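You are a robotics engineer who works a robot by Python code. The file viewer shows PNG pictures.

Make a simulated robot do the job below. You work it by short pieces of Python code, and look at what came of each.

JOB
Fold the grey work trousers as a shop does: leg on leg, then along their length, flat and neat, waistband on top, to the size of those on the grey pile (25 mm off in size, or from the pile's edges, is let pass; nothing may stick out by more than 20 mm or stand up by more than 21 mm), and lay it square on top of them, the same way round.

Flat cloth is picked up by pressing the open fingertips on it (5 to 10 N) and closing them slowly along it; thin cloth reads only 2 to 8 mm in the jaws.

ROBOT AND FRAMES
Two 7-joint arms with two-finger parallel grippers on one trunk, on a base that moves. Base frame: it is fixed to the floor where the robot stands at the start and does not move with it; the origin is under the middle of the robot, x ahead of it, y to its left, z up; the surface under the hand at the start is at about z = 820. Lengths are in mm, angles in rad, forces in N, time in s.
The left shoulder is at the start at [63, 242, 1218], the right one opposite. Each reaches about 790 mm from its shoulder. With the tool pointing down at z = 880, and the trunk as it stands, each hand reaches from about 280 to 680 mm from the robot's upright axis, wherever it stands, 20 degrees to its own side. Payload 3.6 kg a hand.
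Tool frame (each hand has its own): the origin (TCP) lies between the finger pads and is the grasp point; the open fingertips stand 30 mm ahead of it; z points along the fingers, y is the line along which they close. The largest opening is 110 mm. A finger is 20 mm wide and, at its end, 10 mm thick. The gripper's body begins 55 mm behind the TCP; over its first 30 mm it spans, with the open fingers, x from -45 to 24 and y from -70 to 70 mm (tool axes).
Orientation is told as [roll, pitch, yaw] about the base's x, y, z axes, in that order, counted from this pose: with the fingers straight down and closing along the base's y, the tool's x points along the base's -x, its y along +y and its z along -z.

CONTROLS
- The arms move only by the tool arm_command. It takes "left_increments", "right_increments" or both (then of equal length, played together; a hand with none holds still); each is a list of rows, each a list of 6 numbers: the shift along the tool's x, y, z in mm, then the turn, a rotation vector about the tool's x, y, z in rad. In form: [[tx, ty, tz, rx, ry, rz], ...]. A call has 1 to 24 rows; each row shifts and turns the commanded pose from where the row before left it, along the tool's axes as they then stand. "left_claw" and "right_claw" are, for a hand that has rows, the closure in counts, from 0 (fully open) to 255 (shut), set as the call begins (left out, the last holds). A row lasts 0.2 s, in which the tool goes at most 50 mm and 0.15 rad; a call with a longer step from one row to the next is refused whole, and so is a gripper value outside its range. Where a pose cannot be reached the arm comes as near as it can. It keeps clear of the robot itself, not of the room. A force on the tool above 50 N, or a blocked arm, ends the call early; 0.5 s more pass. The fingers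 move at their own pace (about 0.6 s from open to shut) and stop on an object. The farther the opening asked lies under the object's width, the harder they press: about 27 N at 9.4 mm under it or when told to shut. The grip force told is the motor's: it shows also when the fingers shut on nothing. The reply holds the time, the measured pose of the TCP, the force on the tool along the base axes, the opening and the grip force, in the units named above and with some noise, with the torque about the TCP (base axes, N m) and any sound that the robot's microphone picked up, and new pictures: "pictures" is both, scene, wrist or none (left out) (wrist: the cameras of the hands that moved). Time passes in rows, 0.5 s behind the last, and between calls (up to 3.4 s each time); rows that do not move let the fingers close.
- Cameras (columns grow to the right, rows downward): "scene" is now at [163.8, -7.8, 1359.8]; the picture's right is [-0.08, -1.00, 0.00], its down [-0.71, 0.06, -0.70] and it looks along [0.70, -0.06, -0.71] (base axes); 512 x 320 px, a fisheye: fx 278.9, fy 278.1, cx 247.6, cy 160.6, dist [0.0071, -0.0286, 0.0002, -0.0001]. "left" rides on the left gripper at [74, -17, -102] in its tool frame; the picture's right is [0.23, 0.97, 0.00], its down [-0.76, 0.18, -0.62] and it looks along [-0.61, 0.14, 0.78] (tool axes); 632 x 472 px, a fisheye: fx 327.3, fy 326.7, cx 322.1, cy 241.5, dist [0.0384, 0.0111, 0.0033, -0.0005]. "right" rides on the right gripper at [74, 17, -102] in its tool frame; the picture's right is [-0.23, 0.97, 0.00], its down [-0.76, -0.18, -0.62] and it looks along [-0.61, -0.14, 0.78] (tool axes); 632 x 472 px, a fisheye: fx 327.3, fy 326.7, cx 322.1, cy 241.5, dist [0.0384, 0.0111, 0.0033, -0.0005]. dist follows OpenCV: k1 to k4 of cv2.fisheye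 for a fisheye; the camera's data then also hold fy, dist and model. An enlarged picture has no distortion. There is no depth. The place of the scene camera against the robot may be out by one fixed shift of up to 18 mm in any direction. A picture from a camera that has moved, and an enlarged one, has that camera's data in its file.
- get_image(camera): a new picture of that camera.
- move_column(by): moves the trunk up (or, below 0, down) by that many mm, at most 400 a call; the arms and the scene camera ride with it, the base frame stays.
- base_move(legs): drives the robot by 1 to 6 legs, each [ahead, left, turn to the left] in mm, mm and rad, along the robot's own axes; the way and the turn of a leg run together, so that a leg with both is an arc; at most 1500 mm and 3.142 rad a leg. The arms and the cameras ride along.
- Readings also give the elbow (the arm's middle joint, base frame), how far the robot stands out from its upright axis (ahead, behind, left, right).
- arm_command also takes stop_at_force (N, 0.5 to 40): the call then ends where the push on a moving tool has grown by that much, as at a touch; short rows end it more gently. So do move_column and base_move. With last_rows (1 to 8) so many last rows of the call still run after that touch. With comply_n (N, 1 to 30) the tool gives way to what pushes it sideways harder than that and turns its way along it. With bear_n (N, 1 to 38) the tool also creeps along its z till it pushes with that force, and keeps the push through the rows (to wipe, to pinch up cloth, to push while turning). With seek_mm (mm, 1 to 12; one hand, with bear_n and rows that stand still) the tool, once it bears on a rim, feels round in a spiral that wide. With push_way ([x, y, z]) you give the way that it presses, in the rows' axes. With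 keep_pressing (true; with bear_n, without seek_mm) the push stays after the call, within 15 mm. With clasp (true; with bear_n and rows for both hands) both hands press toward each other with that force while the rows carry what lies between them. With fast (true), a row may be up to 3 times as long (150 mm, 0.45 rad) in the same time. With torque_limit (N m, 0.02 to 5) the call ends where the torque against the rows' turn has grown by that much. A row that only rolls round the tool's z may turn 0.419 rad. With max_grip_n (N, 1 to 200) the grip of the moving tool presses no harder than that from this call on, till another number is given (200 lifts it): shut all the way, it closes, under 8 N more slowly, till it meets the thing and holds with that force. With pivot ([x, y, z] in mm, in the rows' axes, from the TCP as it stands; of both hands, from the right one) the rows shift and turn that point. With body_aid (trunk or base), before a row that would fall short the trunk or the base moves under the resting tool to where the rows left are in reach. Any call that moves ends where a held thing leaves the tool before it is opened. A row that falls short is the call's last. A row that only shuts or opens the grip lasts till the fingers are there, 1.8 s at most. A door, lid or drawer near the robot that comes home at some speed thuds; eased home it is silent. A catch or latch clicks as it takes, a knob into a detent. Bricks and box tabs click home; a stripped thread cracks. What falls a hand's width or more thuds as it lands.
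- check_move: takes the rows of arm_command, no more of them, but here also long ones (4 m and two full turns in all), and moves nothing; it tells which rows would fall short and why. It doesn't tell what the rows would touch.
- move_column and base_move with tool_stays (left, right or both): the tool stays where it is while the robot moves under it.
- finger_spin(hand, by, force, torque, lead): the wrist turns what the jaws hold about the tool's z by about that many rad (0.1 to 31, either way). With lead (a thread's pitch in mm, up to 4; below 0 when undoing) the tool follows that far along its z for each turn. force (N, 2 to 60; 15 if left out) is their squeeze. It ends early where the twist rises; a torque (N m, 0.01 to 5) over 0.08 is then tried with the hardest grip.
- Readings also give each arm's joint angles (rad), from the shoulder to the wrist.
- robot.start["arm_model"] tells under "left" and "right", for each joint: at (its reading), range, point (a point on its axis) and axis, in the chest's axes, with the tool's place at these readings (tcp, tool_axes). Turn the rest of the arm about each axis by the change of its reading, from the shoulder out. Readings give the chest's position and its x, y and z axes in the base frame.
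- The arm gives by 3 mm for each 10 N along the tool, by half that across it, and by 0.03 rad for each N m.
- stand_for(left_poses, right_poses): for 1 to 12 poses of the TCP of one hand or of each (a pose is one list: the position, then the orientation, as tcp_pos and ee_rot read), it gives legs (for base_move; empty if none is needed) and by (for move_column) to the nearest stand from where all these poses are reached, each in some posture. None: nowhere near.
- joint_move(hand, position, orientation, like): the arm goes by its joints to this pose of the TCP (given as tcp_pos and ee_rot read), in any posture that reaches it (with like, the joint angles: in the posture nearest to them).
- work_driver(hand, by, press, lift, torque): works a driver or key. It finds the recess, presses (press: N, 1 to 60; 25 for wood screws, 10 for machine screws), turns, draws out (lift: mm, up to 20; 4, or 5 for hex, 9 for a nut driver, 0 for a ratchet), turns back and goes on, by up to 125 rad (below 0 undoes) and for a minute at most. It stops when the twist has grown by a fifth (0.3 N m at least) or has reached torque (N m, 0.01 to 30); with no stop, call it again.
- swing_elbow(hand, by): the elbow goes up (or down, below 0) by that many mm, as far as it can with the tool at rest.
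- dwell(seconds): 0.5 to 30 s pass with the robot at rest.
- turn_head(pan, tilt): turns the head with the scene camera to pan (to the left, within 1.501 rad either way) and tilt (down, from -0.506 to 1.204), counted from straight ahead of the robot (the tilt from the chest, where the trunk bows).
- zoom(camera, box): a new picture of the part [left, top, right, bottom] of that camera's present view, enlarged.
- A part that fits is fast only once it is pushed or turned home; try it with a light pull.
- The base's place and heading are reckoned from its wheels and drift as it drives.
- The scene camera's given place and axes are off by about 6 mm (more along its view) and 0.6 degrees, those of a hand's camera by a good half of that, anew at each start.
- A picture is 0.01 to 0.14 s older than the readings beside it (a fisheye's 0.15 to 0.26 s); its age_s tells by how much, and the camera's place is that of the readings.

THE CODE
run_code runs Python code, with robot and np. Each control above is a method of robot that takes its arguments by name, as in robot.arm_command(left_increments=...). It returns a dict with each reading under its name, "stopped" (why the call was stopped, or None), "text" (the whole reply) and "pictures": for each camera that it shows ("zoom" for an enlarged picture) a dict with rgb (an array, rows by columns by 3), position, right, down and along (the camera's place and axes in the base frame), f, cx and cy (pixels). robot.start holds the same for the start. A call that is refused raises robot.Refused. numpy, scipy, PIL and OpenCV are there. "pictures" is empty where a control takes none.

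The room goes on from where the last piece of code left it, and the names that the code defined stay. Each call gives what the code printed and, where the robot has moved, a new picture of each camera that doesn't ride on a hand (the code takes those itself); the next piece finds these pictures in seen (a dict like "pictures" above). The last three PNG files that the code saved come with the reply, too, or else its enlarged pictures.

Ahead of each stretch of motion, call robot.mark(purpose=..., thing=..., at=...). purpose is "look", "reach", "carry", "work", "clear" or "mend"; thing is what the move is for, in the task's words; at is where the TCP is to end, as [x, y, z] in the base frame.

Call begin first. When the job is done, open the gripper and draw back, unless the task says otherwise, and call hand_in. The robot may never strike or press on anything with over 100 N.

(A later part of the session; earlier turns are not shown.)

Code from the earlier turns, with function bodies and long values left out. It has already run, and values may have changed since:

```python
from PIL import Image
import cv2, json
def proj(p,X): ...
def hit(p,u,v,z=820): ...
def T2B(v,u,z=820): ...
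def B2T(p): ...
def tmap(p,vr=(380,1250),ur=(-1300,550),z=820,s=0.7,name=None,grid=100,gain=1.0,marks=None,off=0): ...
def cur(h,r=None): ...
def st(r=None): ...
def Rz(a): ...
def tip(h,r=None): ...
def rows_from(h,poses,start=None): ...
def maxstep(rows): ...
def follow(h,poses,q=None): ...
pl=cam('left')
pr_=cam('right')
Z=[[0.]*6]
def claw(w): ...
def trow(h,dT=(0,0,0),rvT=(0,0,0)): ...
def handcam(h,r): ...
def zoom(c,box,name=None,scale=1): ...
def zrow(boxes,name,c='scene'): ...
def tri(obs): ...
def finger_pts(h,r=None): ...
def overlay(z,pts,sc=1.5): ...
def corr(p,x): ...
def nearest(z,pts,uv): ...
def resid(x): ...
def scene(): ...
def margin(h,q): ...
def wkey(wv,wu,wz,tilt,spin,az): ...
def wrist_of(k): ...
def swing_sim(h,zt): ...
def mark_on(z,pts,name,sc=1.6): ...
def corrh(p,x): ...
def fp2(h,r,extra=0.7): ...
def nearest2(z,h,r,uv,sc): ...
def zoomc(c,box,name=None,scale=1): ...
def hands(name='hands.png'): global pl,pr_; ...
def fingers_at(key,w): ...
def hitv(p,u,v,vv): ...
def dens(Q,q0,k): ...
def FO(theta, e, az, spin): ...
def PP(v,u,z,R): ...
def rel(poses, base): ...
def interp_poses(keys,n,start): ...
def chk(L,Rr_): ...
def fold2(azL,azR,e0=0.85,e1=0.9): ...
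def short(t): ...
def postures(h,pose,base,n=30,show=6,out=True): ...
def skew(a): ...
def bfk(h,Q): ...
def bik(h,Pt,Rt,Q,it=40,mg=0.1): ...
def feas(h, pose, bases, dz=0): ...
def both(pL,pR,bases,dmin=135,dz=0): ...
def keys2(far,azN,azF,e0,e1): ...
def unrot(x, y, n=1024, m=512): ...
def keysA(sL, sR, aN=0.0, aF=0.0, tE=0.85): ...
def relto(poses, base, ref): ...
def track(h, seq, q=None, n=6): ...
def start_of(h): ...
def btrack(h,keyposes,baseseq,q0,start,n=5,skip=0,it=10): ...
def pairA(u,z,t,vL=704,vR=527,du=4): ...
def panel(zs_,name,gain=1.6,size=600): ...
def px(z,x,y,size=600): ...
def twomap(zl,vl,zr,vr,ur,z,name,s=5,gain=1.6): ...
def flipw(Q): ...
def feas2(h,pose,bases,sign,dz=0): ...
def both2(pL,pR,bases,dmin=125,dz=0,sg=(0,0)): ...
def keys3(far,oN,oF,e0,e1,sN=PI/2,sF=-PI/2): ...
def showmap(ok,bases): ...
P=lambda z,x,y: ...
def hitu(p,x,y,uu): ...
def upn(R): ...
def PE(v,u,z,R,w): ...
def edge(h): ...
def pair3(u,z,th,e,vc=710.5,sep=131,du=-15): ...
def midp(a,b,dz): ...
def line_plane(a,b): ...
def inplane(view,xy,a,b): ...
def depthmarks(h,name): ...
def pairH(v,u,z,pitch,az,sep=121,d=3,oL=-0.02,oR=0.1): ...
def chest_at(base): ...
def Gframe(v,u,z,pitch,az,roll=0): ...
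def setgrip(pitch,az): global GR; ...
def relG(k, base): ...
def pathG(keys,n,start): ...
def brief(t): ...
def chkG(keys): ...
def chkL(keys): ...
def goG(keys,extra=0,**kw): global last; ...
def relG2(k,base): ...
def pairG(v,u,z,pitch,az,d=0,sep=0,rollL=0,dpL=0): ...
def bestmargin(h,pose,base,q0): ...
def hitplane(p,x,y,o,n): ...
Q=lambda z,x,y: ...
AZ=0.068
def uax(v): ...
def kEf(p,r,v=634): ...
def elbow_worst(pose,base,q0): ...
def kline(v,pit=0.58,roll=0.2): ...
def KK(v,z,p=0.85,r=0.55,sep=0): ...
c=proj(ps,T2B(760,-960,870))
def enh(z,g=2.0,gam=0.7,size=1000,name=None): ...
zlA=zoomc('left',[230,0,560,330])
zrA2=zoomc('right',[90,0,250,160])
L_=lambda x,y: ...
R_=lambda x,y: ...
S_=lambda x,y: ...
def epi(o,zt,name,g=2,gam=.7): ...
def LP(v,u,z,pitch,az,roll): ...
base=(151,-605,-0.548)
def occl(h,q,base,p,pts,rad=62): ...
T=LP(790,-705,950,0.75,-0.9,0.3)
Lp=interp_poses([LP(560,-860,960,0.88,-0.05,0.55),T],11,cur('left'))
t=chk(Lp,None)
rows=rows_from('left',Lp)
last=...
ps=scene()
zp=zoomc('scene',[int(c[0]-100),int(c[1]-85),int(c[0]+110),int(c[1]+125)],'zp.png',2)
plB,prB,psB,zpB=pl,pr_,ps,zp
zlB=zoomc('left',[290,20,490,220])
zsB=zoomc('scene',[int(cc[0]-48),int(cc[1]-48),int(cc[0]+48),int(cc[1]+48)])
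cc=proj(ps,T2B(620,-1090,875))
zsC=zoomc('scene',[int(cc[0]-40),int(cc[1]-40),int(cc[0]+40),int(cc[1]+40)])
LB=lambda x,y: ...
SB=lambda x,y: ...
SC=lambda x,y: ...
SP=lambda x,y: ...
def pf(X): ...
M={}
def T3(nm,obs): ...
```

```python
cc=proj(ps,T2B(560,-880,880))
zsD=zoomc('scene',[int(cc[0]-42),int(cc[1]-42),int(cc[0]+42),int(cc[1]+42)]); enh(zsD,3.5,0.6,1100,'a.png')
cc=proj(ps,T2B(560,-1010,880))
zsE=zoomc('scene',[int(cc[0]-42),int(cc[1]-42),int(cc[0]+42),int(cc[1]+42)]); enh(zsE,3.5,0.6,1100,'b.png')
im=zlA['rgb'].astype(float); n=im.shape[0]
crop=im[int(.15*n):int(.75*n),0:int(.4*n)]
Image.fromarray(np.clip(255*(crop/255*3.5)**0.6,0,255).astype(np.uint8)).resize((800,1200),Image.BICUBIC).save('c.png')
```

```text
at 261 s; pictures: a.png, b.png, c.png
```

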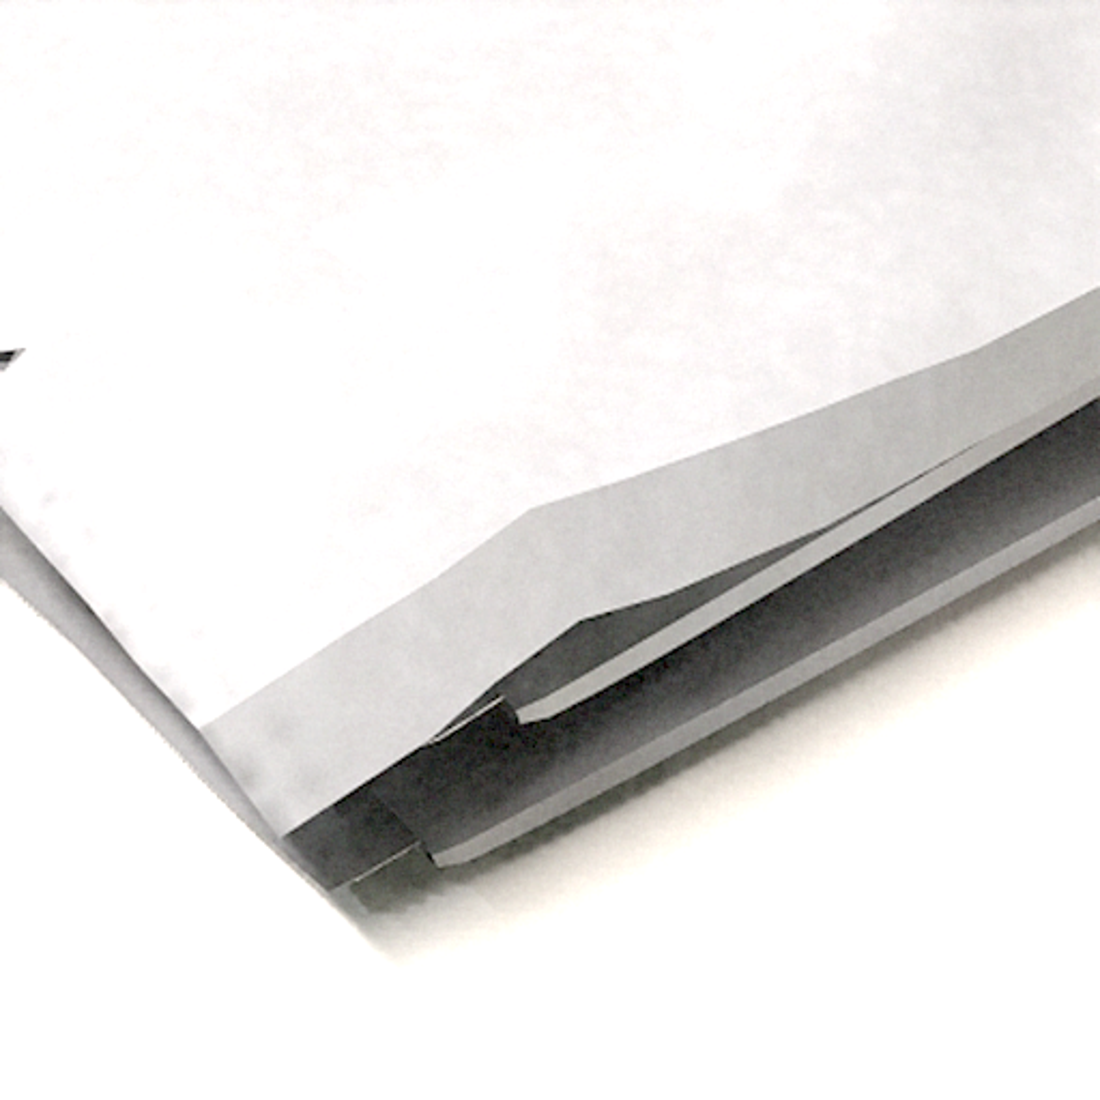

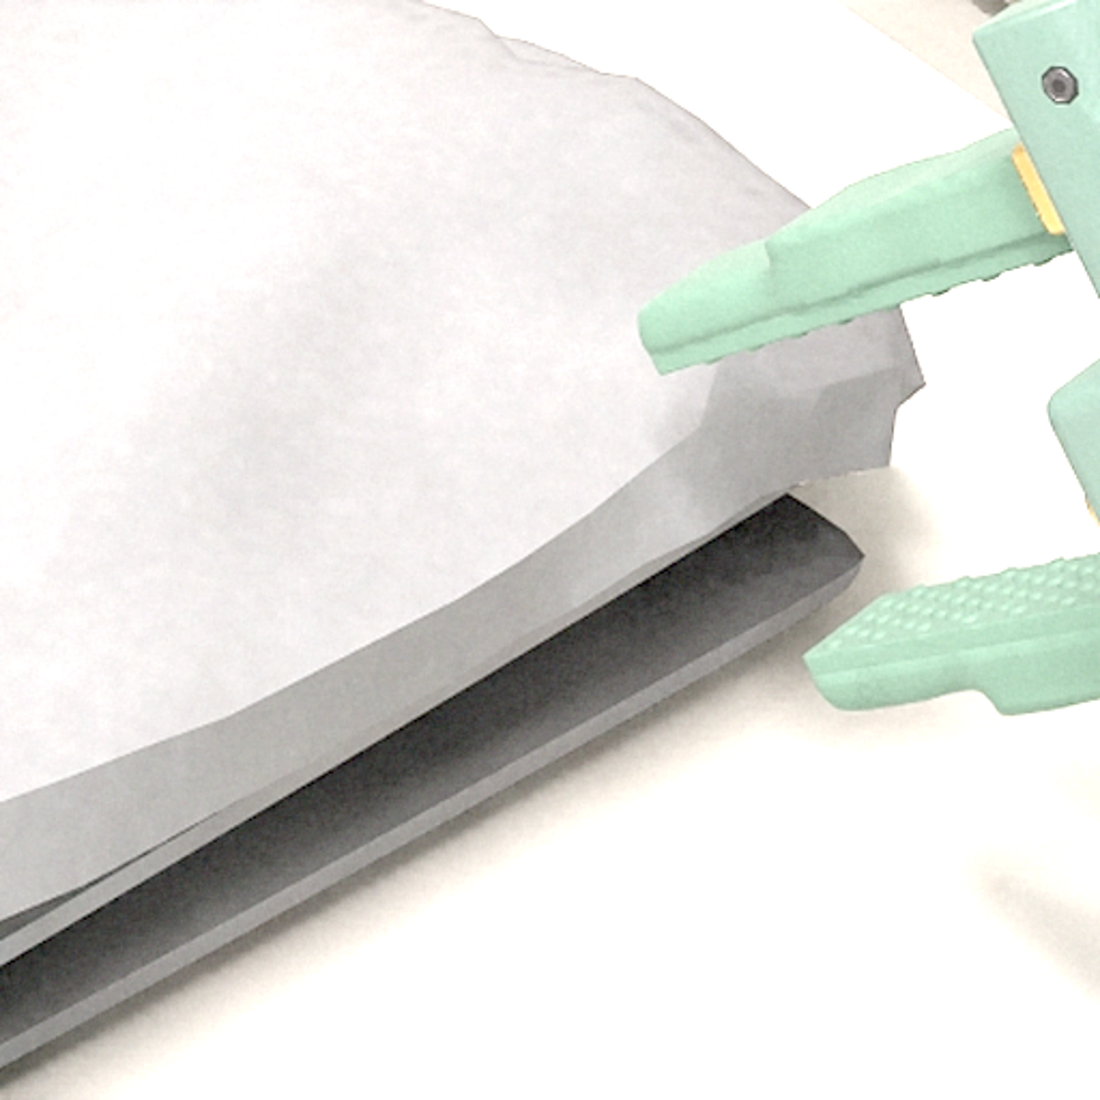

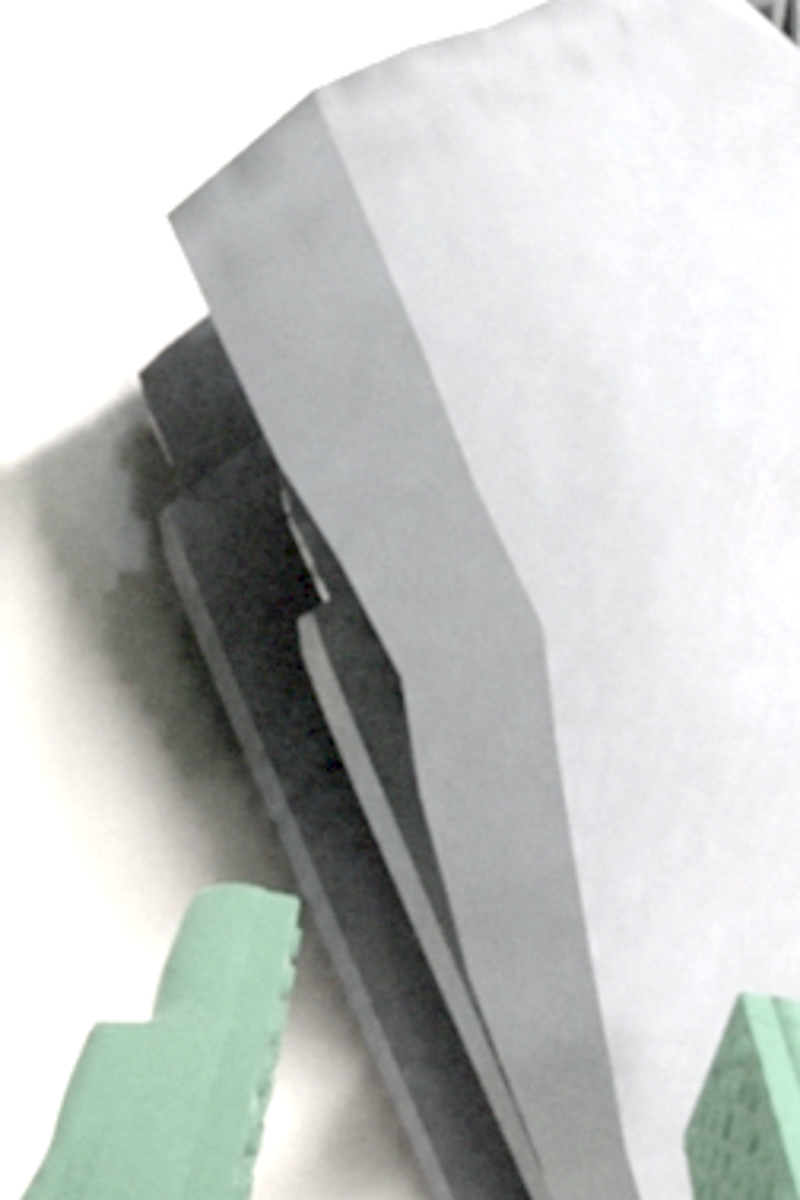

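```python
def RP(v,u,z,pitch,az,roll=0):
    R=pairG(0,0,0,pitch,az,0,0,0)[1][1]@Rz(roll)
    return PP(v,u,z,R)
qL=np.array(last['left_joint angles']); qR=np.array(last['right_joint angles'])
for k in [(563,-872,920,1.4,-0.5,0.3),(563,-872,920,1.4,-0.3,0.3),(563,-872,920,1.5,-0.3,0.3),(563,-872,920,1.35,-0.9,0.3),(563,-872,920,1.45,-0.9,0.3),(563,-872,920,1.5,-0.6,0.3)]:
    T=LP(*k); r=bestmargin('left',T,base,qL)
    Lp=interp_poses([LP(610,-835,960,1.25,k[4],0.3),T],11,cur('left'))
    print(k,r[0].round(2),round(r[1],1),round(r[2],2),r[3].round(),brief(chk(Lp,None)),maxstep(rows_from('left',Lp)),B2T(T[0]+T[1]@np.array([74,-17,-102])).round())
for k in [(572,-1045,920,1.4,AZ),(572,-1045,920,1.5,AZ),(572,-1045,920,1.3,AZ)]:
    T=RP(*k); r=bestmargin('right',T,base,qR)
    Rp=interp_poses([RP(550,-1035,945,1.1,AZ),T],11,cur('right'))
    print(k,r[0].round(2),round(r[1],1),round(r[2],2),r[3].round(),brief(chk(None,Rp)),maxstep(rows_from('right',Rp)),elbow_worst(T,base,qR))
```

```text
(563, -872, 920, 1.4, -0.5, 0.3) [ 2.03  0.16 -1.86  1.69 -1.95  1.51  2.38] 0.0 0.56 [ 626. -585. 1208.] OK (np.float64(27.0), np.float64(0.076)) [ 587. -795. 1049.]
(563, -872, 920, 1.4, -0.3, 0.3) [ 1.92  0.16 -1.75  1.67 -2.12  1.7   2.51] 0.0 0.5 [ 630. -588. 1179.] OK (np.float64(29.7), np.float64(0.089)) [ 571. -792. 1049.]
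(563, -872, 920, 1.5, -0.3, 0.3) [ 2.    0.14 -1.84  1.6  -1.87  1.57  2.46] 0.0 0.54 [ 625. -589. 1200.] OK (np.float64(27.5), np.float64(0.093)) [ 584. -796. 1050.]
(563, -872, 920, 1.35, -0.9, 0.3) [ 2.04  0.21 -1.88  1.76 -1.95  1.39  2.06] 0.0 0.62 [ 633. -568. 1210.] OK (np.float64(26.8), np.float64(0.06)) [ 611. -805. 1048.]
(563, -872, 920, 1.45, -0.9, 0.3) [ 2.02  0.18 -1.86  1.66 -1.85  1.46  1.93] 0.0 0.58 [ 630. -578. 1205.] OK (np.float64(26.8), np.float64(0.075)) [ 619. -816. 1050.]
(563, -872, 920, 1.5, -0.6, 0.3) [ 2.01  0.16 -1.85  1.61 -1.85  1.53  2.16] 0.0 0.56 [ 627. -586. 1202.] OK (np.float64(28.1), np.float64(0.084)) [ 605. -805. 1050.]
(572, -1045, 920, 1.4, 0.068) [ 1.79  0.61 -1.61  1.5   2.12 -1.63 -0.87] 0.0 0.74 [  255. -1133.  1142.] OK (np.float64(9.2), np.float64(0.049)) (np.float64(0.0), np.float64(1.5), array([  255., -1133.,  1142.]), -1133)
(572, -1045, 920, 1.5, 0.068) [ 1.81  0.54 -1.64  1.39  2.22 -1.75 -0.86] 0.0 0.64 [  275. -1121.  1147.] OK (np.float64(10.9), np.float64(0.058)) (np.float64(0.0), np.float64(1.39), array([  275., -1121.,  1147.]), -1121)
(572, -1045, 920, 1.3, 0.068) [ 1.77  0.68 -1.58  1.6   2.01 -1.52 -0.89] 0.0 0.85 [  236. -1143.  1135.] OK (np.float64(7.5), np.float64(0.039)) (np.float64(0.0), np.float64(1.6), array([  236., -1143.,  1135.]), -1143)
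at 261 s; pictures: scene
```

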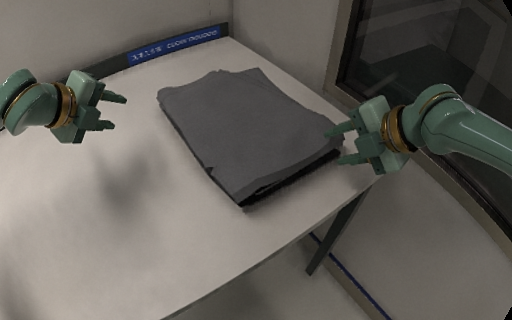

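```python
TL=LP(562,-872,922,1.42,-0.45,0.3); TR=RP(569,-1045,922,1.42,AZ)
Lp=interp_poses([LP(610,-835,960,1.25,-0.5,0.3),TL],11,cur('left'))
Rp=interp_poses([RP(548,-1035,945,1.1,AZ),TR],11,cur('right'))
t=chk(Lp,Rp); print(brief(t))
if 'every row' in t:
    robot.mark(purpose="reach",thing="humps in the near fold of the grey work trousers",at=[float(x) for x in TL[0]])
    last=robot.arm_command(left_increments=rows_from('left',Lp)+Z*2,right_increments=rows_from('right',Rp)+Z*2,left_claw=255,right_claw=255); st()
print(tip('left'),tip('right'))
hands(); plC,prC=pl,pr_
zlC=zoomc('left',[200,30,460,290]); zrC=zoomc('right',[170,30,430,290])
Image.fromarray(np.hstack([np.array(enh(zlC,2.5,.65,800)),np.array(enh(zrC,3,.6,800))])).save('c.png')
```

```text
OK
t 263.9 stopped None base [ 151. -605.] -0.548 chest z 1137.7
  left [ 556.7 -868.8  951.3] F [0.3, 0.0, 0.2] T [0.0, 0.04, -0.01] w 0.0 g 20.8 q [1.988, 0.164, -1.805, 1.686, -1.998, 1.59, 2.389] el [ 629. -585. 1196.]
  right [  564.8 -1047.8   951.4] F [-0.5, 0.4, 0.1] T [-0.06, -0.07, -0.01] w 0.0 g 21.2 q [1.84, 0.609, -1.663, 1.501, 2.157, -1.632, -0.864] el [  257. -1132.  1151.]
[ 560.43025791 -871.38914287  921.64471321] [  568.91733352 -1045.23307832   921.79653603]
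at 264 s; pictures: scene, hands.png, c.png
```

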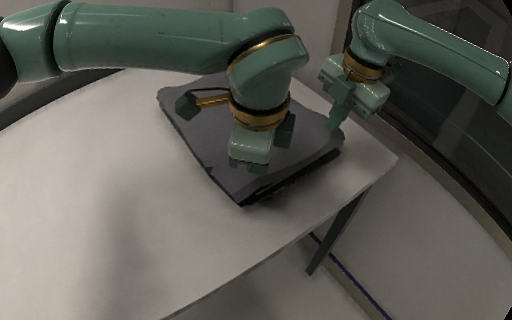

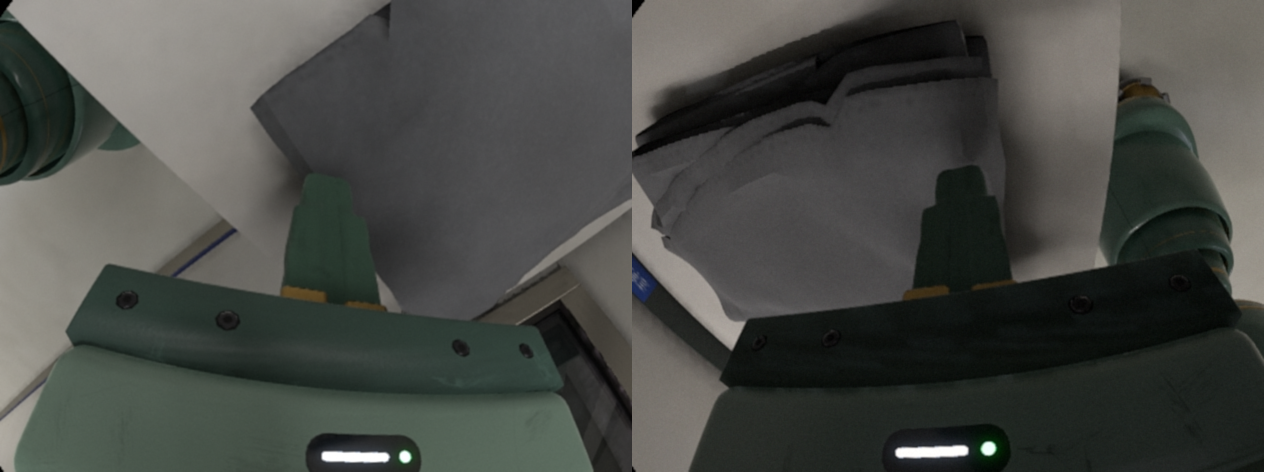

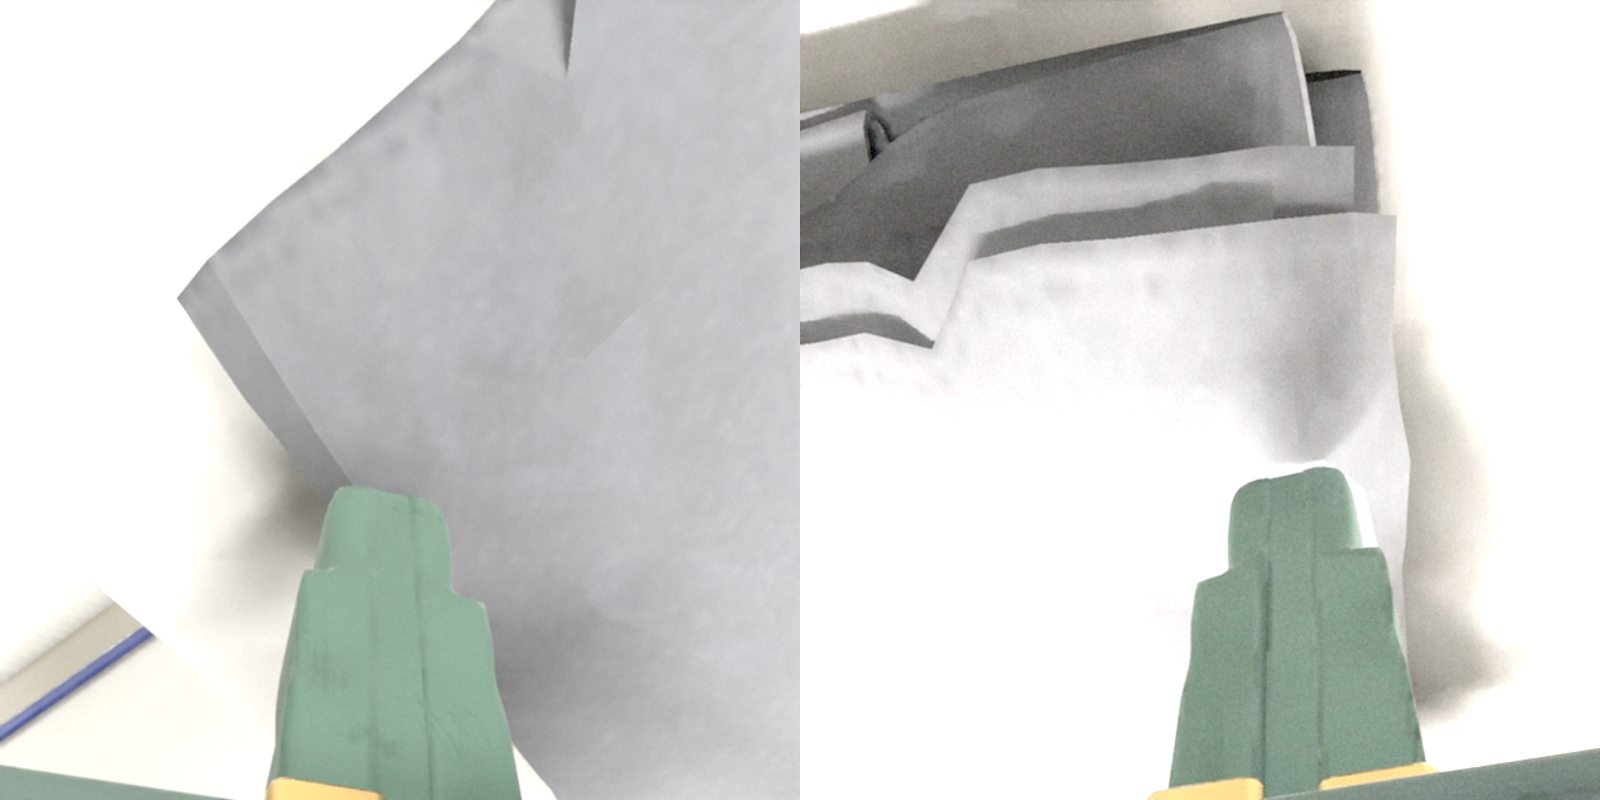

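```python
Lp=interp_poses([LP(559,-872,892,1.42,-0.45,0.3)],3,cur('left'))
Rp=interp_poses([RP(569,-1045,892,1.42,AZ)],3,cur('right'))
robot.mark(purpose="work",thing="near fold of the grey work trousers",at=[float(x) for x in LP(561,-872,875,1.42,-0.45,0.3)[0]])
last=robot.arm_command(left_increments=rows_from('left',Lp)+Z*7,right_increments=rows_from('right',Rp)+Z*7,bear_n=18); st()
print(tip('left'),tip('right'))
hands()
cc=proj(ps,T2B(570,-960,880))
zt=zoomc('scene',[int(cc[0]-75),int(cc[1]-75),int(cc[0]+75),int(cc[1]+75)]); enh(zt,2.5,0.7,1100,'a.png')
```

```text
t 266.2 stopped None base [ 151. -605.] -0.548 chest z 1137.8
  left [ 556.9 -871.5  903.6] F [0.6, 2.9, 17.6] T [0.13, -0.16, 0.01] w 0.0 g 20.9 q [1.892, 0.14, -1.854, 1.651, -2.07, 1.527, 2.438] el [ 630. -594. 1165.]
  right [  567.5 -1046.    902.7] F [-3.3, -1.4, 17.2] T [-0.14, 0.04, -0.01] w 0.0 g 20.7 q [1.73, 0.593, -1.656, 1.471, 2.037, -1.539, -0.918] el [  261. -1130.  1121.]
[ 560.78281218 -874.08738969  873.96665756] [  571.9471798  -1043.40183017   873.14487754]
at 266 s; pictures: scene, hands.png, a.png
```

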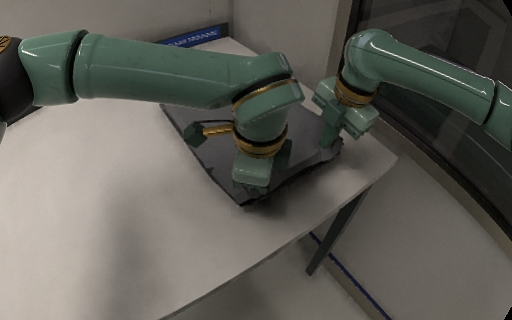

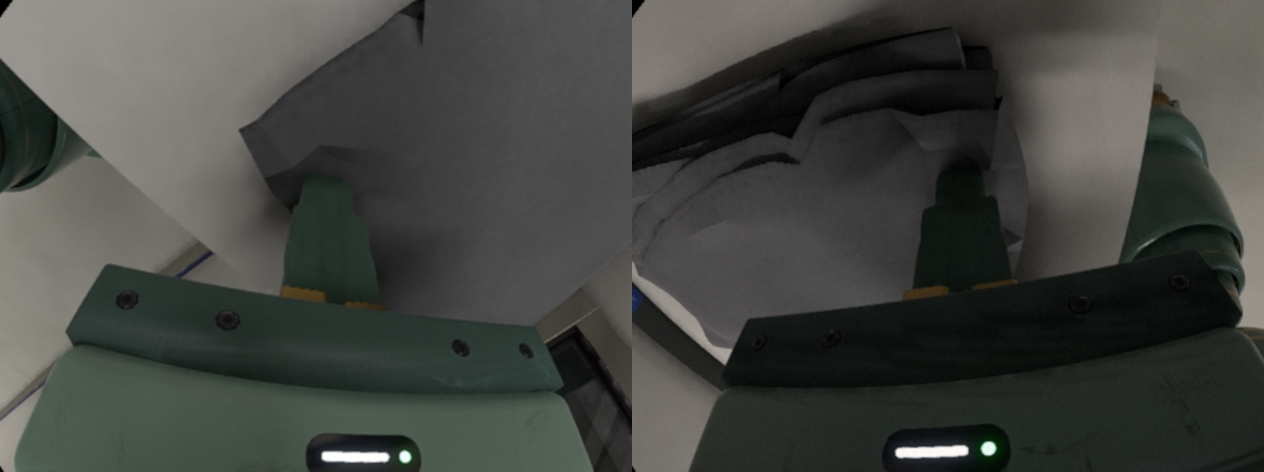

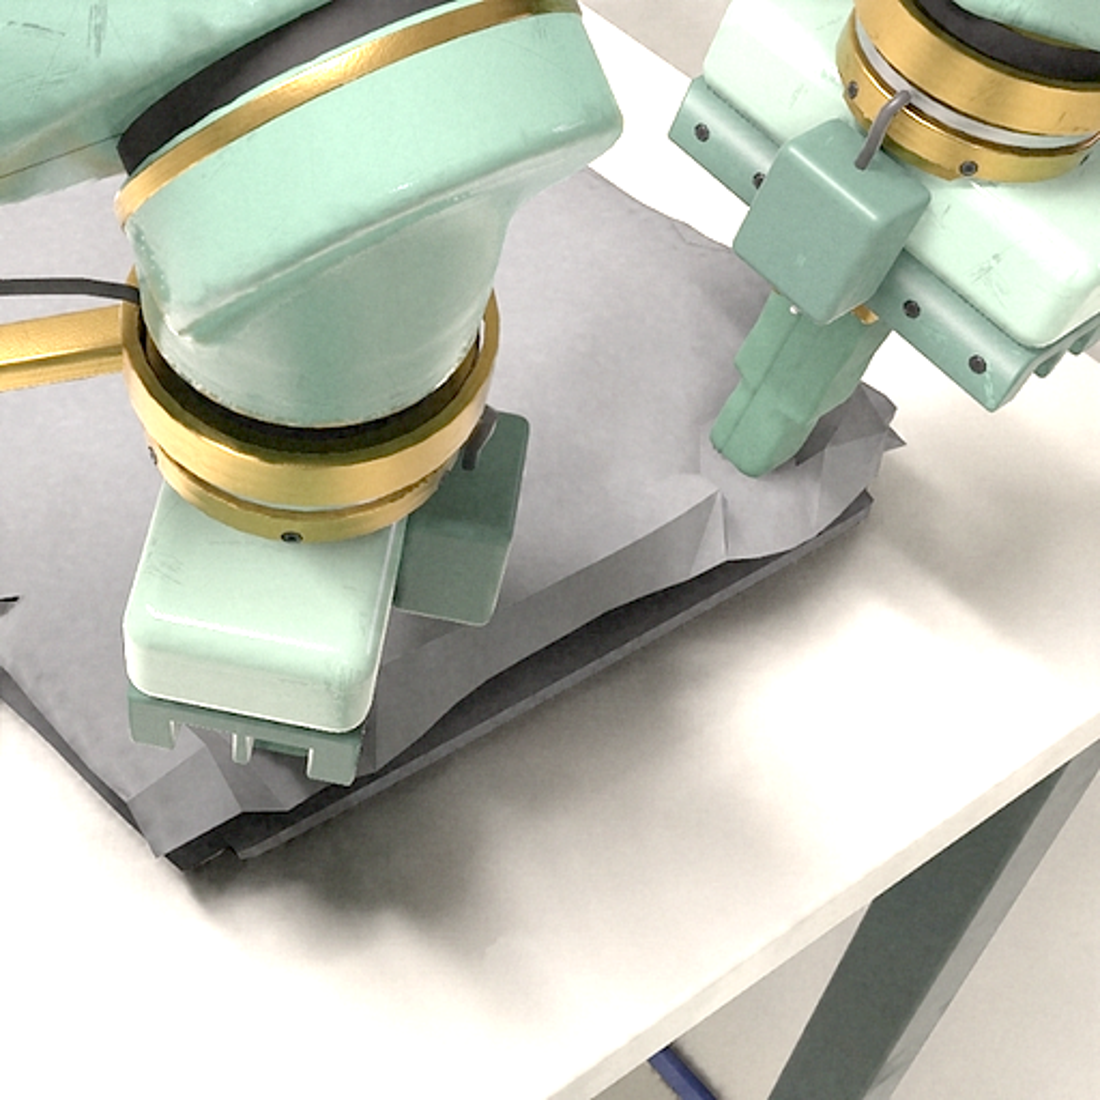

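```python
Lp=interp_poses([LP(560,-874,900,1.42,-0.45,0.3),LP(565,-878,955,1.42,-0.45,0.3)],4,cur('left'))
Rp=interp_poses([RP(571,-1044,900,1.42,AZ),RP(571,-1042,955,1.42,AZ)],4,cur('right'))
t=chk(Lp,Rp); print(brief(t))
robot.mark(purpose="clear",thing="near fold of the grey work trousers",at=[float(x) for x in Lp[-1][0]])
last=robot.arm_command(left_increments=rows_from('left',Lp)+Z*2,right_increments=rows_from('right',Rp)+Z*2); st()
hands(); plD,prD=pl,pr_
zlD=zoomc('left',[210,20,430,240]); zrD=zoomc('right',[200,20,420,240])
Image.fromarray(np.hstack([np.array(enh(zlD,2.2,.8,800)),np.array(enh(zrD,2.6,.8,800))])).save('c.png')
ps=scene()
ztD=zoomc('scene',[int(cc[0]-65),int(cc[1]-65),int(cc[0]+65),int(cc[1]+65)]); enh(ztD,2.5,0.7,1100,'a.png')
```

```text
OK
t 267.6 stopped None base [ 151. -605.] -0.548 chest z 1137.8
  left [ 563.9 -875.5  977.6] F [0.2, -0.2, 0.0] T [0.02, 0.02, -0.01] w 0.0 g 21.1 q [2.023, 0.162, -1.77, 1.634, -1.957, 1.634, 2.314] el [ 627. -584. 1207.]
  right [  568.4 -1044.3   976.1] F [-0.1, 0.1, -0.1] T [-0.02, -0.02, 0.0] w 0.0 g 20.7 q [1.869, 0.593, -1.632, 1.48, 2.215, -1.7, -0.843] el [  260. -1129.  1161.]
at 268 s; pictures: scene, hands.png, c.png, a.png
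```

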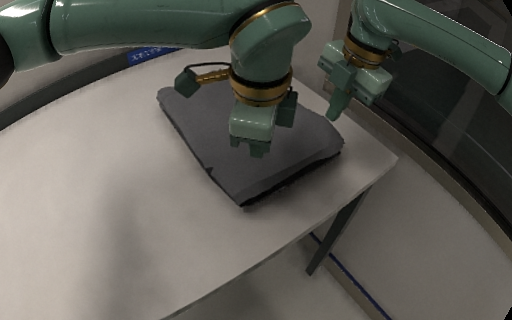

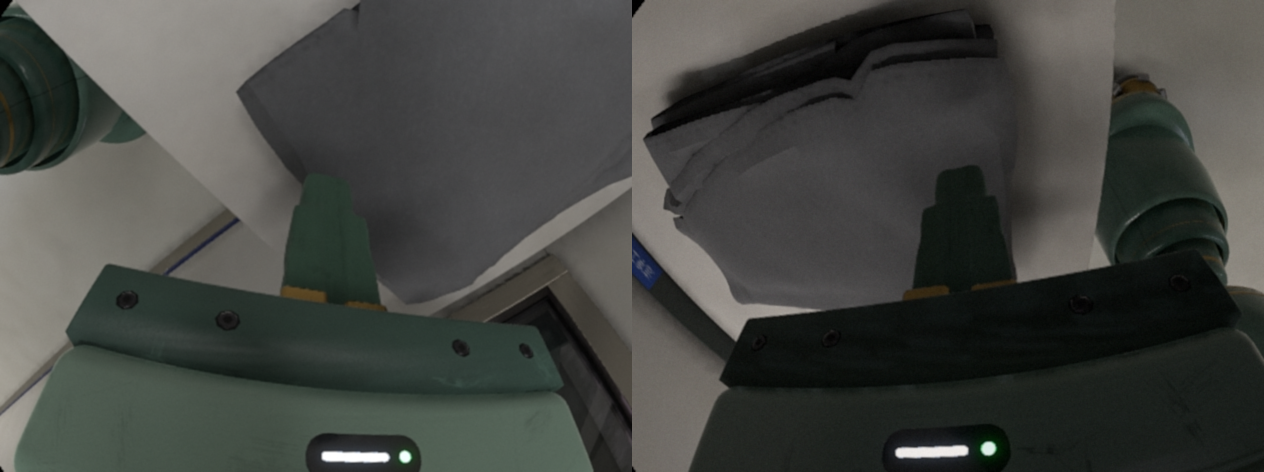

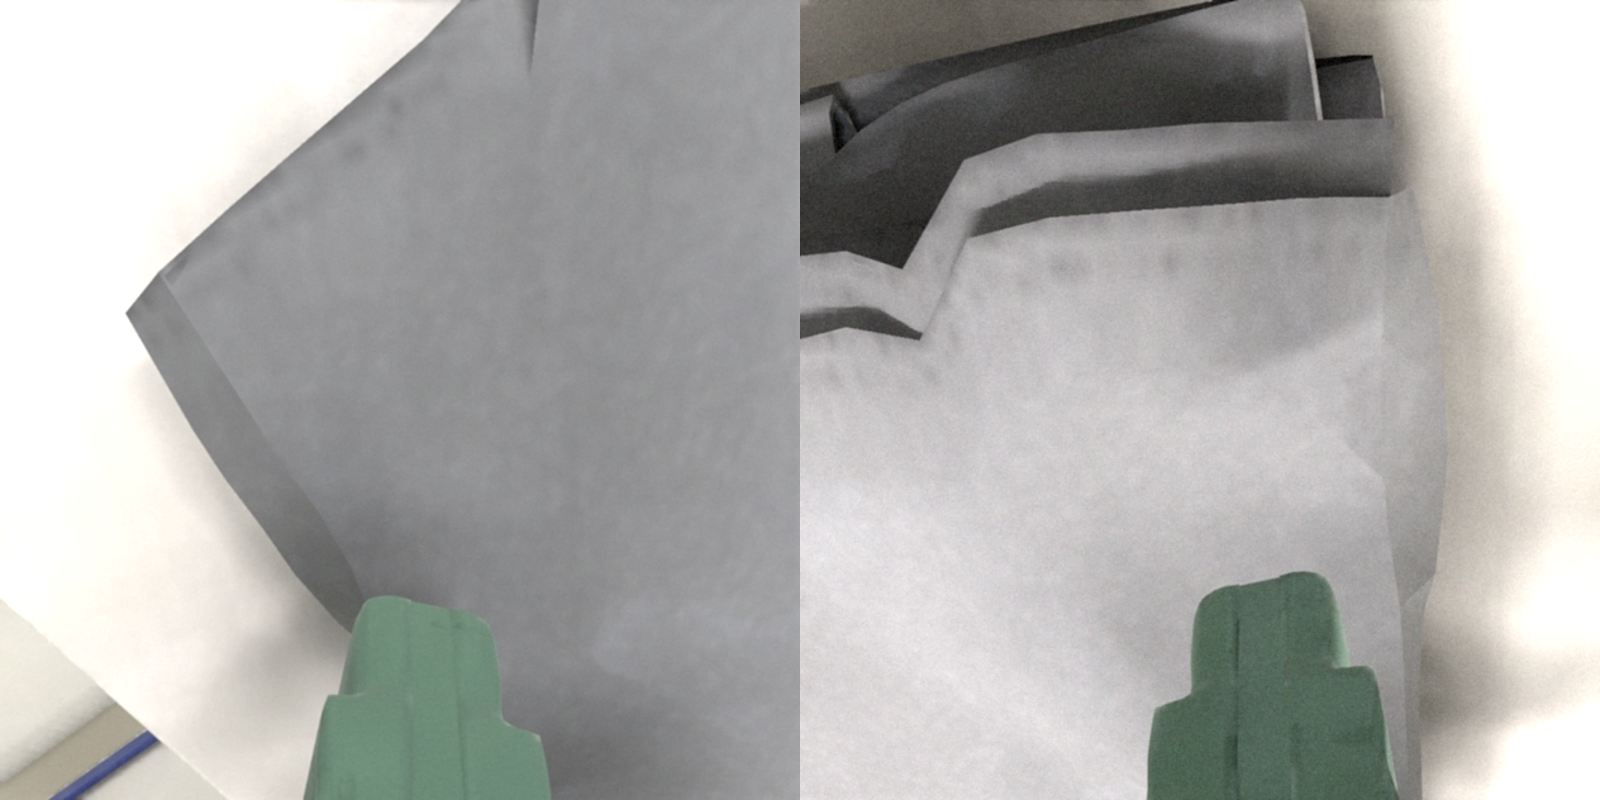

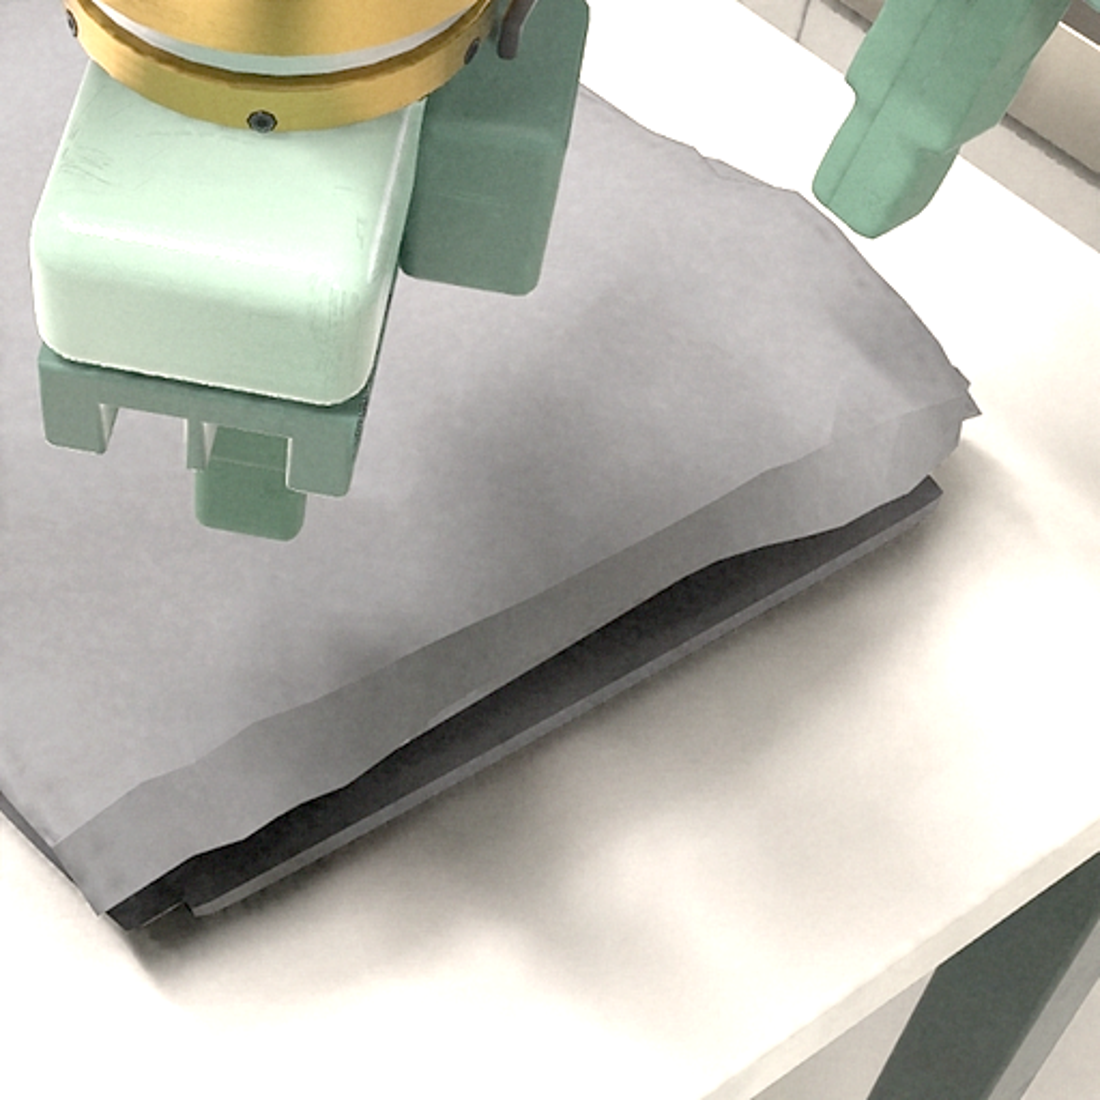

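```python
def linetri(pts_a,poly_b):
    # pts_a: list of (cam,x,y); poly_b: list of (cam,x,y) polyline in other camera
    cb=poly_b[0][0]; Bp=np.array([[p[1],p[2]] for p in poly_b])
    out=[]
    for o in pts_a:
        best=None
        for z in np.arange(840,925,0.25):
            X=hit(*o,z); q=proj(cb,X)
            d=np.diff(Bp,axis=0); t=np.clip(((q-Bp[:-1])*d).sum(1)/(d*d).sum(1),0,1)
            e=np.linalg.norm(Bp[:-1]+t[:,None]*d-q,axis=1).min()
            if best is None or e<best[0]: best=(e,B2T(X))
        out.append(best[1]); print('   ',best[1].round(1),round(best[0],1),pf(best[1]))
    return out
SD=lambda x,y: px(ztD,x,y,1100); LD=lambda x,y: px(zlD,x,y,800); RD=lambda x,y: px(zrD,x-800,y,800)
ridgeS=[SD(*p) for p in [(52,848),(140,784),(195,761),(256,723),(330,693),(420,651),(545,593),(650,537),(765,471),(832,443)]]
noseS=[SD(*p) for p in [(100,916),(196,856),(243,839),(285,811),(340,787),(400,749),(500,686),(600,628),(690,574),(735,555),(840,525),(908,492),(957,448)]]
print('left ridge'); linetri([LD(163,270),LD(230,378),LD(280,455),LD(335,530),LD(362,590)],ridgeS)
print('left nose'); linetri([LD(126,313),LD(193,430),LD(245,503),LD(298,576),LD(345,626)],noseS)
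print('right ridge'); linetri([RD(1385,485),RD(1390,550),RD(1400,630),RD(1404,700),RD(1405,790)],ridgeS)
print('right nose'); linetri([RD(1410,190),RD(1438,295),RD(1447,430),RD(1436,560),RD(1422,680),RD(1421,790)],noseS)
T3('AR under',[SD(981,414),RD(1393,119)]); T3('AR under2',[SD(970,384),RD(1310,121)]);T3('AR nose',[SD(957,448),RD(1410,190)]);T3('AR ridge',[SD(965,398),RD(1383,196)])
T3('pk',[SD(800,191),RD(965,159)]);T3('pk2',[SD(800,191),RD(970,237)]);T3('pk3',[SD(694,147),RD(845,328)])
T3('pile low AR',[SD(942,493),RD(1375,56)])
T3('ALnose',[SD(100,916),LD(126,313)]);T3('ALridge',[SD(52,848),LD(163,270)])
```

```text
left ridge
    [ 557.7 -826.   875.5] 2.3 [-183.  147.  876.]
    [ 557.6 -845.5  882. ] 0.0 [-184.  127.  882.]
    [ 557.  -862.   882.5] 0.0 [-186.  111.  882.]
    [ 557.7 -880.2  884. ] 0.0 [-186.   93.  884.]
    [ 555.4 -893.7  886. ] 0.2 [-190.   79.  886.]
left nose
    [ 545.  -829.6  863.2] 3.1 [-196.  144.  863.]
    [ 543.3 -852.2  870. ] 0.0 [-199.  122.  870.]
    [ 542.7 -870.3  869.8] 0.0 [-201.  104.  870.]
    [ 542.5 -890.3  870.2] 0.2 [-202.   84.  870.]
    [ 544.2 -907.2  870. ] 0.1 [-202.   67.  870.]
right ridge
    [  557.1 -1034.8   885. ] 0.1 [-198.  -62.  885.]
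    [  556.1 -1021.9   887.5] 0.1 [-198.  -49.  888.]
    [  554.  -1004.2   890. ] 0.1 [-199.  -31.  890.]
    [ 553.  -985.   889.8] 0.1 [-198.  -12.  890.]
    [ 552.6 -955.6  888.5] 0.0 [-197.   18.  888.]
right nose
    [  553.1 -1078.5   856. ] 0.0 [-205. -105.  856.]
    [  547.5 -1062.2   863.2] 0.1 [-209.  -88.  863.]
    [  545.  -1038.    868.5] 0.2 [-210.  -64.  868.]
    [  546.5 -1011.3   873.8] 0.0 [-207.  -37.  874.]
    [ 548.9 -976.2  870.8] 0.0 [-202.   -3.  871.]
    [ 548.4 -935.1  866.8] 0.0 [-199.   39.  867.]
AR under               [  554.8 -1092.7   870.7] [1.1 1.1] pile frame [-204. -119.  871.]
AR under2              [  565.7 -1095.2   873. ] [4. 4.] pile frame [-193. -122.  873.]
AR nose                [  551.5 -1081.8   867.4] [1.6 1.6] pile frame [-206. -108.  867.]
AR ridge               [  555.9 -1084.    880.2] [1.5 1.5] pile frame [-202. -111.  880.]
pk                     [  626.5 -1094.8   888.3] [2.2 2.2] pile frame [-132. -126.  888.]
pk2                    [  622.9 -1086.5   896.8] [0.5 0.5] pile frame [-135. -118.  897.]
pk3                    [  650.4 -1074.1   897.2] [0.2 0.2] pile frame [-107. -107.  897.]
pile low AR            [  559.1 -1097.    834.9] [1.1 1.1] pile frame [-200. -124.  835.]
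ALnose                 [ 544.9 -830.3  863.3] [0.7 0.7] pile frame [-196.  143.  863.]
ALridge                [ 557.6 -826.5  875.6] [0.5 0.5] pile frame [-183.  146.  876.]
at 268 s; pictures: none, as the robot has not moved
```

```python
RA2=lambda x,y: px(zrA2,x,y,800)
T3('top notch',[RA2(604,462),RD(921,340)])
T3('top far pk',[RA2(562,435),RD(845,328)])
T3('top near c',[RA2(632,359),RD(970,237)])
T3('top near c2',[RA2(690,352),RD(1050,217)])
T3('und notch',[RA2(592,383),RD(902,269)])
T3('und far pk',[RA2(578,355),RD(845,251)])
T3('und near c',[RA2(640,274),RD(965,159)])
T3('und near c2',[RA2(690,261),RD(1040,134)])
zrE=zoomc('right',[0,50,180,230]); enh(zrE,3,.65,1000,'a.png')
zrF=zoomc('right',[120,0,300,180]); enh(zrF,3,.65,1000,'b.png')
```

```text
top notch              [  636.2 -1071.6   899.4] [0.3 0.3] pile frame [-121. -104.  899.]
top far pk             [  650.4 -1074.2   897.7] [0. 0.] pile frame [-107. -107.  898.]
top near c             [  624.3 -1085.7   894.8] [0.1 0.1] pile frame [-134. -117.  895.]
top near c2            [  610.6 -1086.9   893. ] [0.5 0.5] pile frame [-148. -117.  893.]
und notch              [  637.4 -1082.1   895.6] [0.1 0.1] pile frame [-121. -114.  896.]
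und far pk             [  650.  -1084.2   889.2] [0.1 0.1] pile frame [-108. -117.  889.]
und near c             [  624.2 -1095.4   888.6] [0.1 0.1] pile frame [-135. -127.  889.]
und near c2            [  611.  -1097.2   888.1] [0.6 0.6] pile frame [-148. -127.  888.]
at 268 s; pictures: a.png, b.png
```

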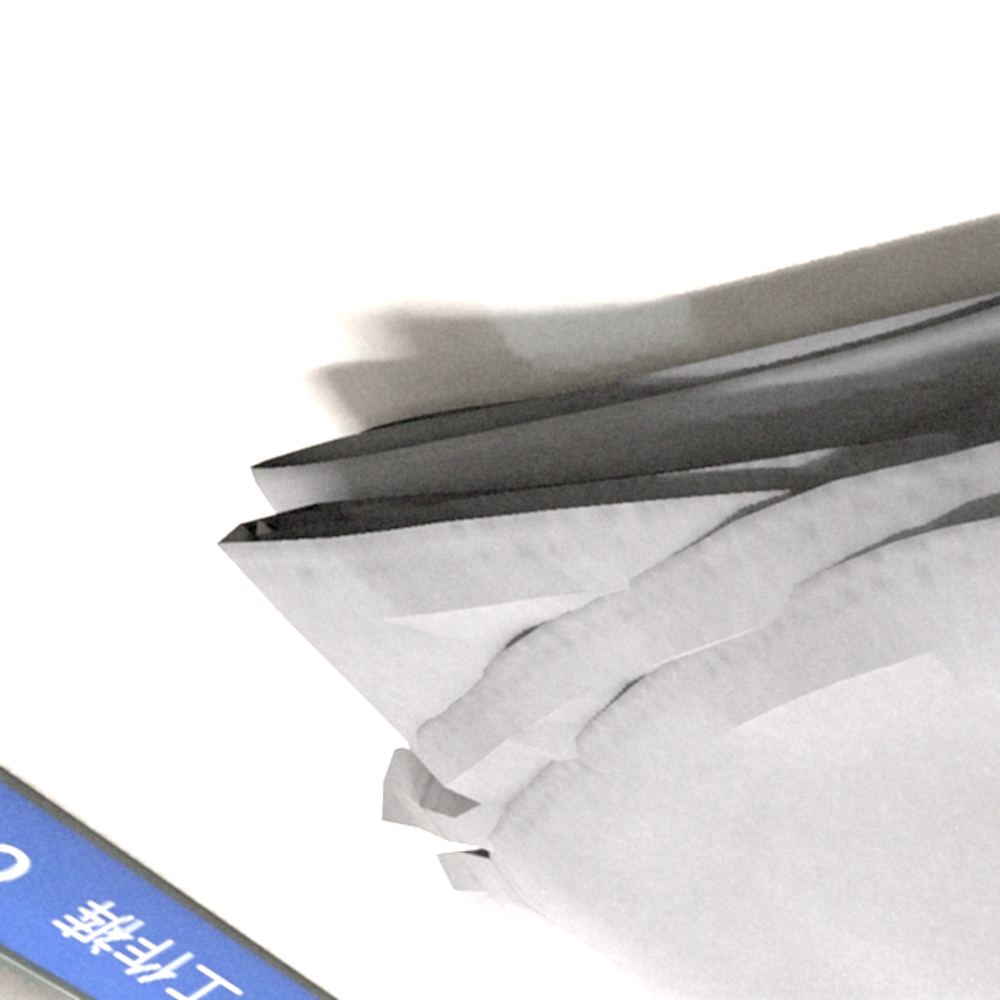

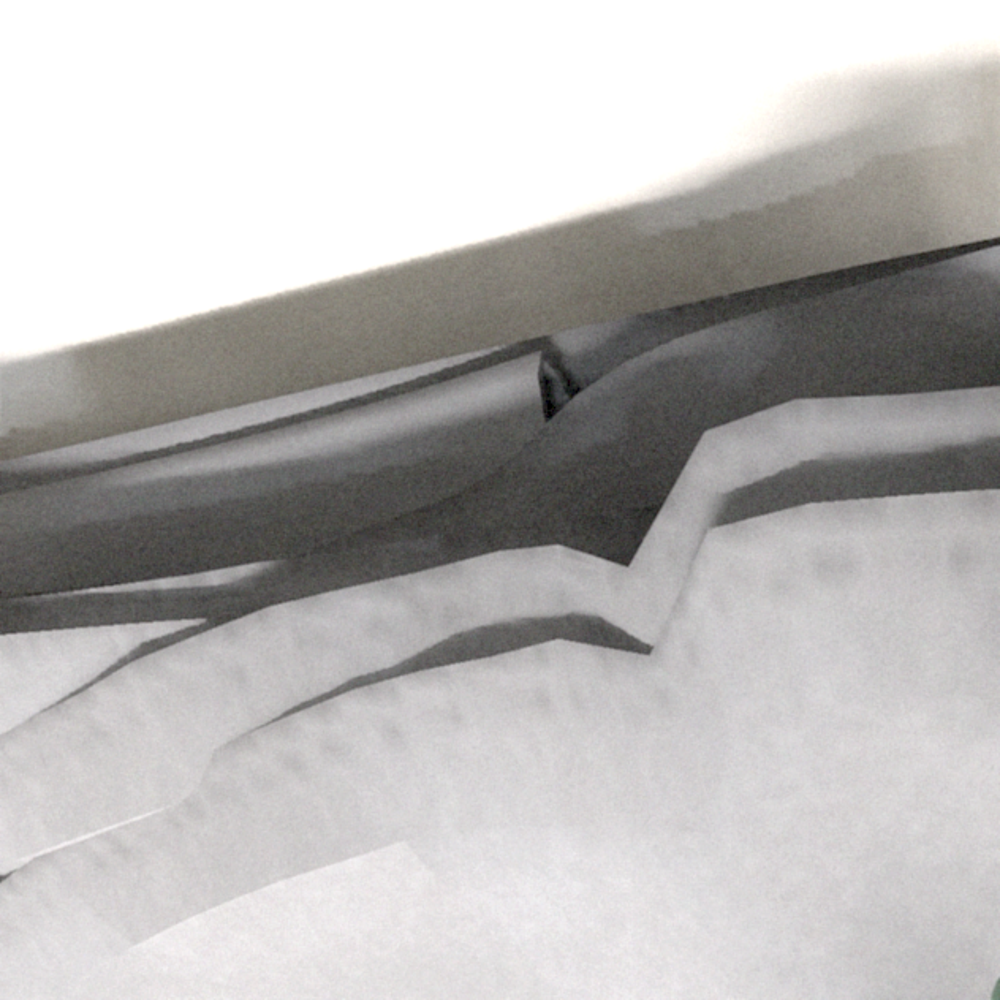

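```python
from scipy.ndimage import gaussian_filter as gf
def avgzoom(c,box,n=4):
    zs=[zoomc(c,box) for _ in range(n)]; z=dict(zs[0]); z['rgb']=np.mean([q['rgb'].astype(np.float32) for q in zs],0).astype(np.float32); return z
def gmap(p,vr,ur,z,s=1.0):
    H=int((vr[1]-vr[0])*s); W=int((ur[1]-ur[0])*s)
    vs=vr[1]-(np.arange(H)+.5)/s; us=ur[1]-(np.arange(W)+.5)/s
    X=T2B(np.repeat(vs[:,None],W,1),np.repeat(us[None,:],H,0),z)
    uv=proj(p,X).astype(np.float32); g=p['rgb'].astype(np.float32).mean(2)
    im=cv2.remap(g,uv[...,0],uv[...,1],cv2.INTER_LINEAR,borderValue=0)
    rgb=cv2.remap(p['rgb'].astype(np.float32),uv[...,0],uv[...,1],cv2.INTER_LINEAR,borderValue=0)
    ok=(im>8)&((rgb[...,1]-rgb[...,0])<0.12*im)&((rgb[...,0]-rgb[...,2])<0.07*im)
    return np.log(im+3),ok
def bp(im,ok,s1=1.5,s2=6):
    m=ok.astype(float); a=gf(im*m,s1)/(gf(m,s1)+1e-6); b=gf(im*m,s2)/(gf(m,s2)+1e-6)
    return np.clip(a-b,-0.02,0.02)*m
VR,UR=(530,950),(-1110,-800)
vL=[avgzoom('left',[220,0,520,300]),avgzoom('left',[380,0,632,252])]
vR=[avgzoom('right',[0,20,300,320]),avgzoom('right',[140,20,420,300])]
cc2=proj(ps,T2B(720,-960,875))
vS=[avgzoom('scene',[int(cc2[0]-100),int(cc2[1]-90),int(cc2[0]+110),int(cc2[1]+120)])]
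ims=[]
for p in vL+vR+vS+[zpB]:
    im,ok=gmap(p,VR,UR,880); ims.append(np.clip(128+bp(im,ok)*6000,0,255).astype(np.uint8))
Image.fromarray(np.vstack([np.hstack(ims[:3]),np.hstack(ims[3:])])).resize((1395,1260)).save('a.png')
```

```text
at 268 s; pictures: a.png
```

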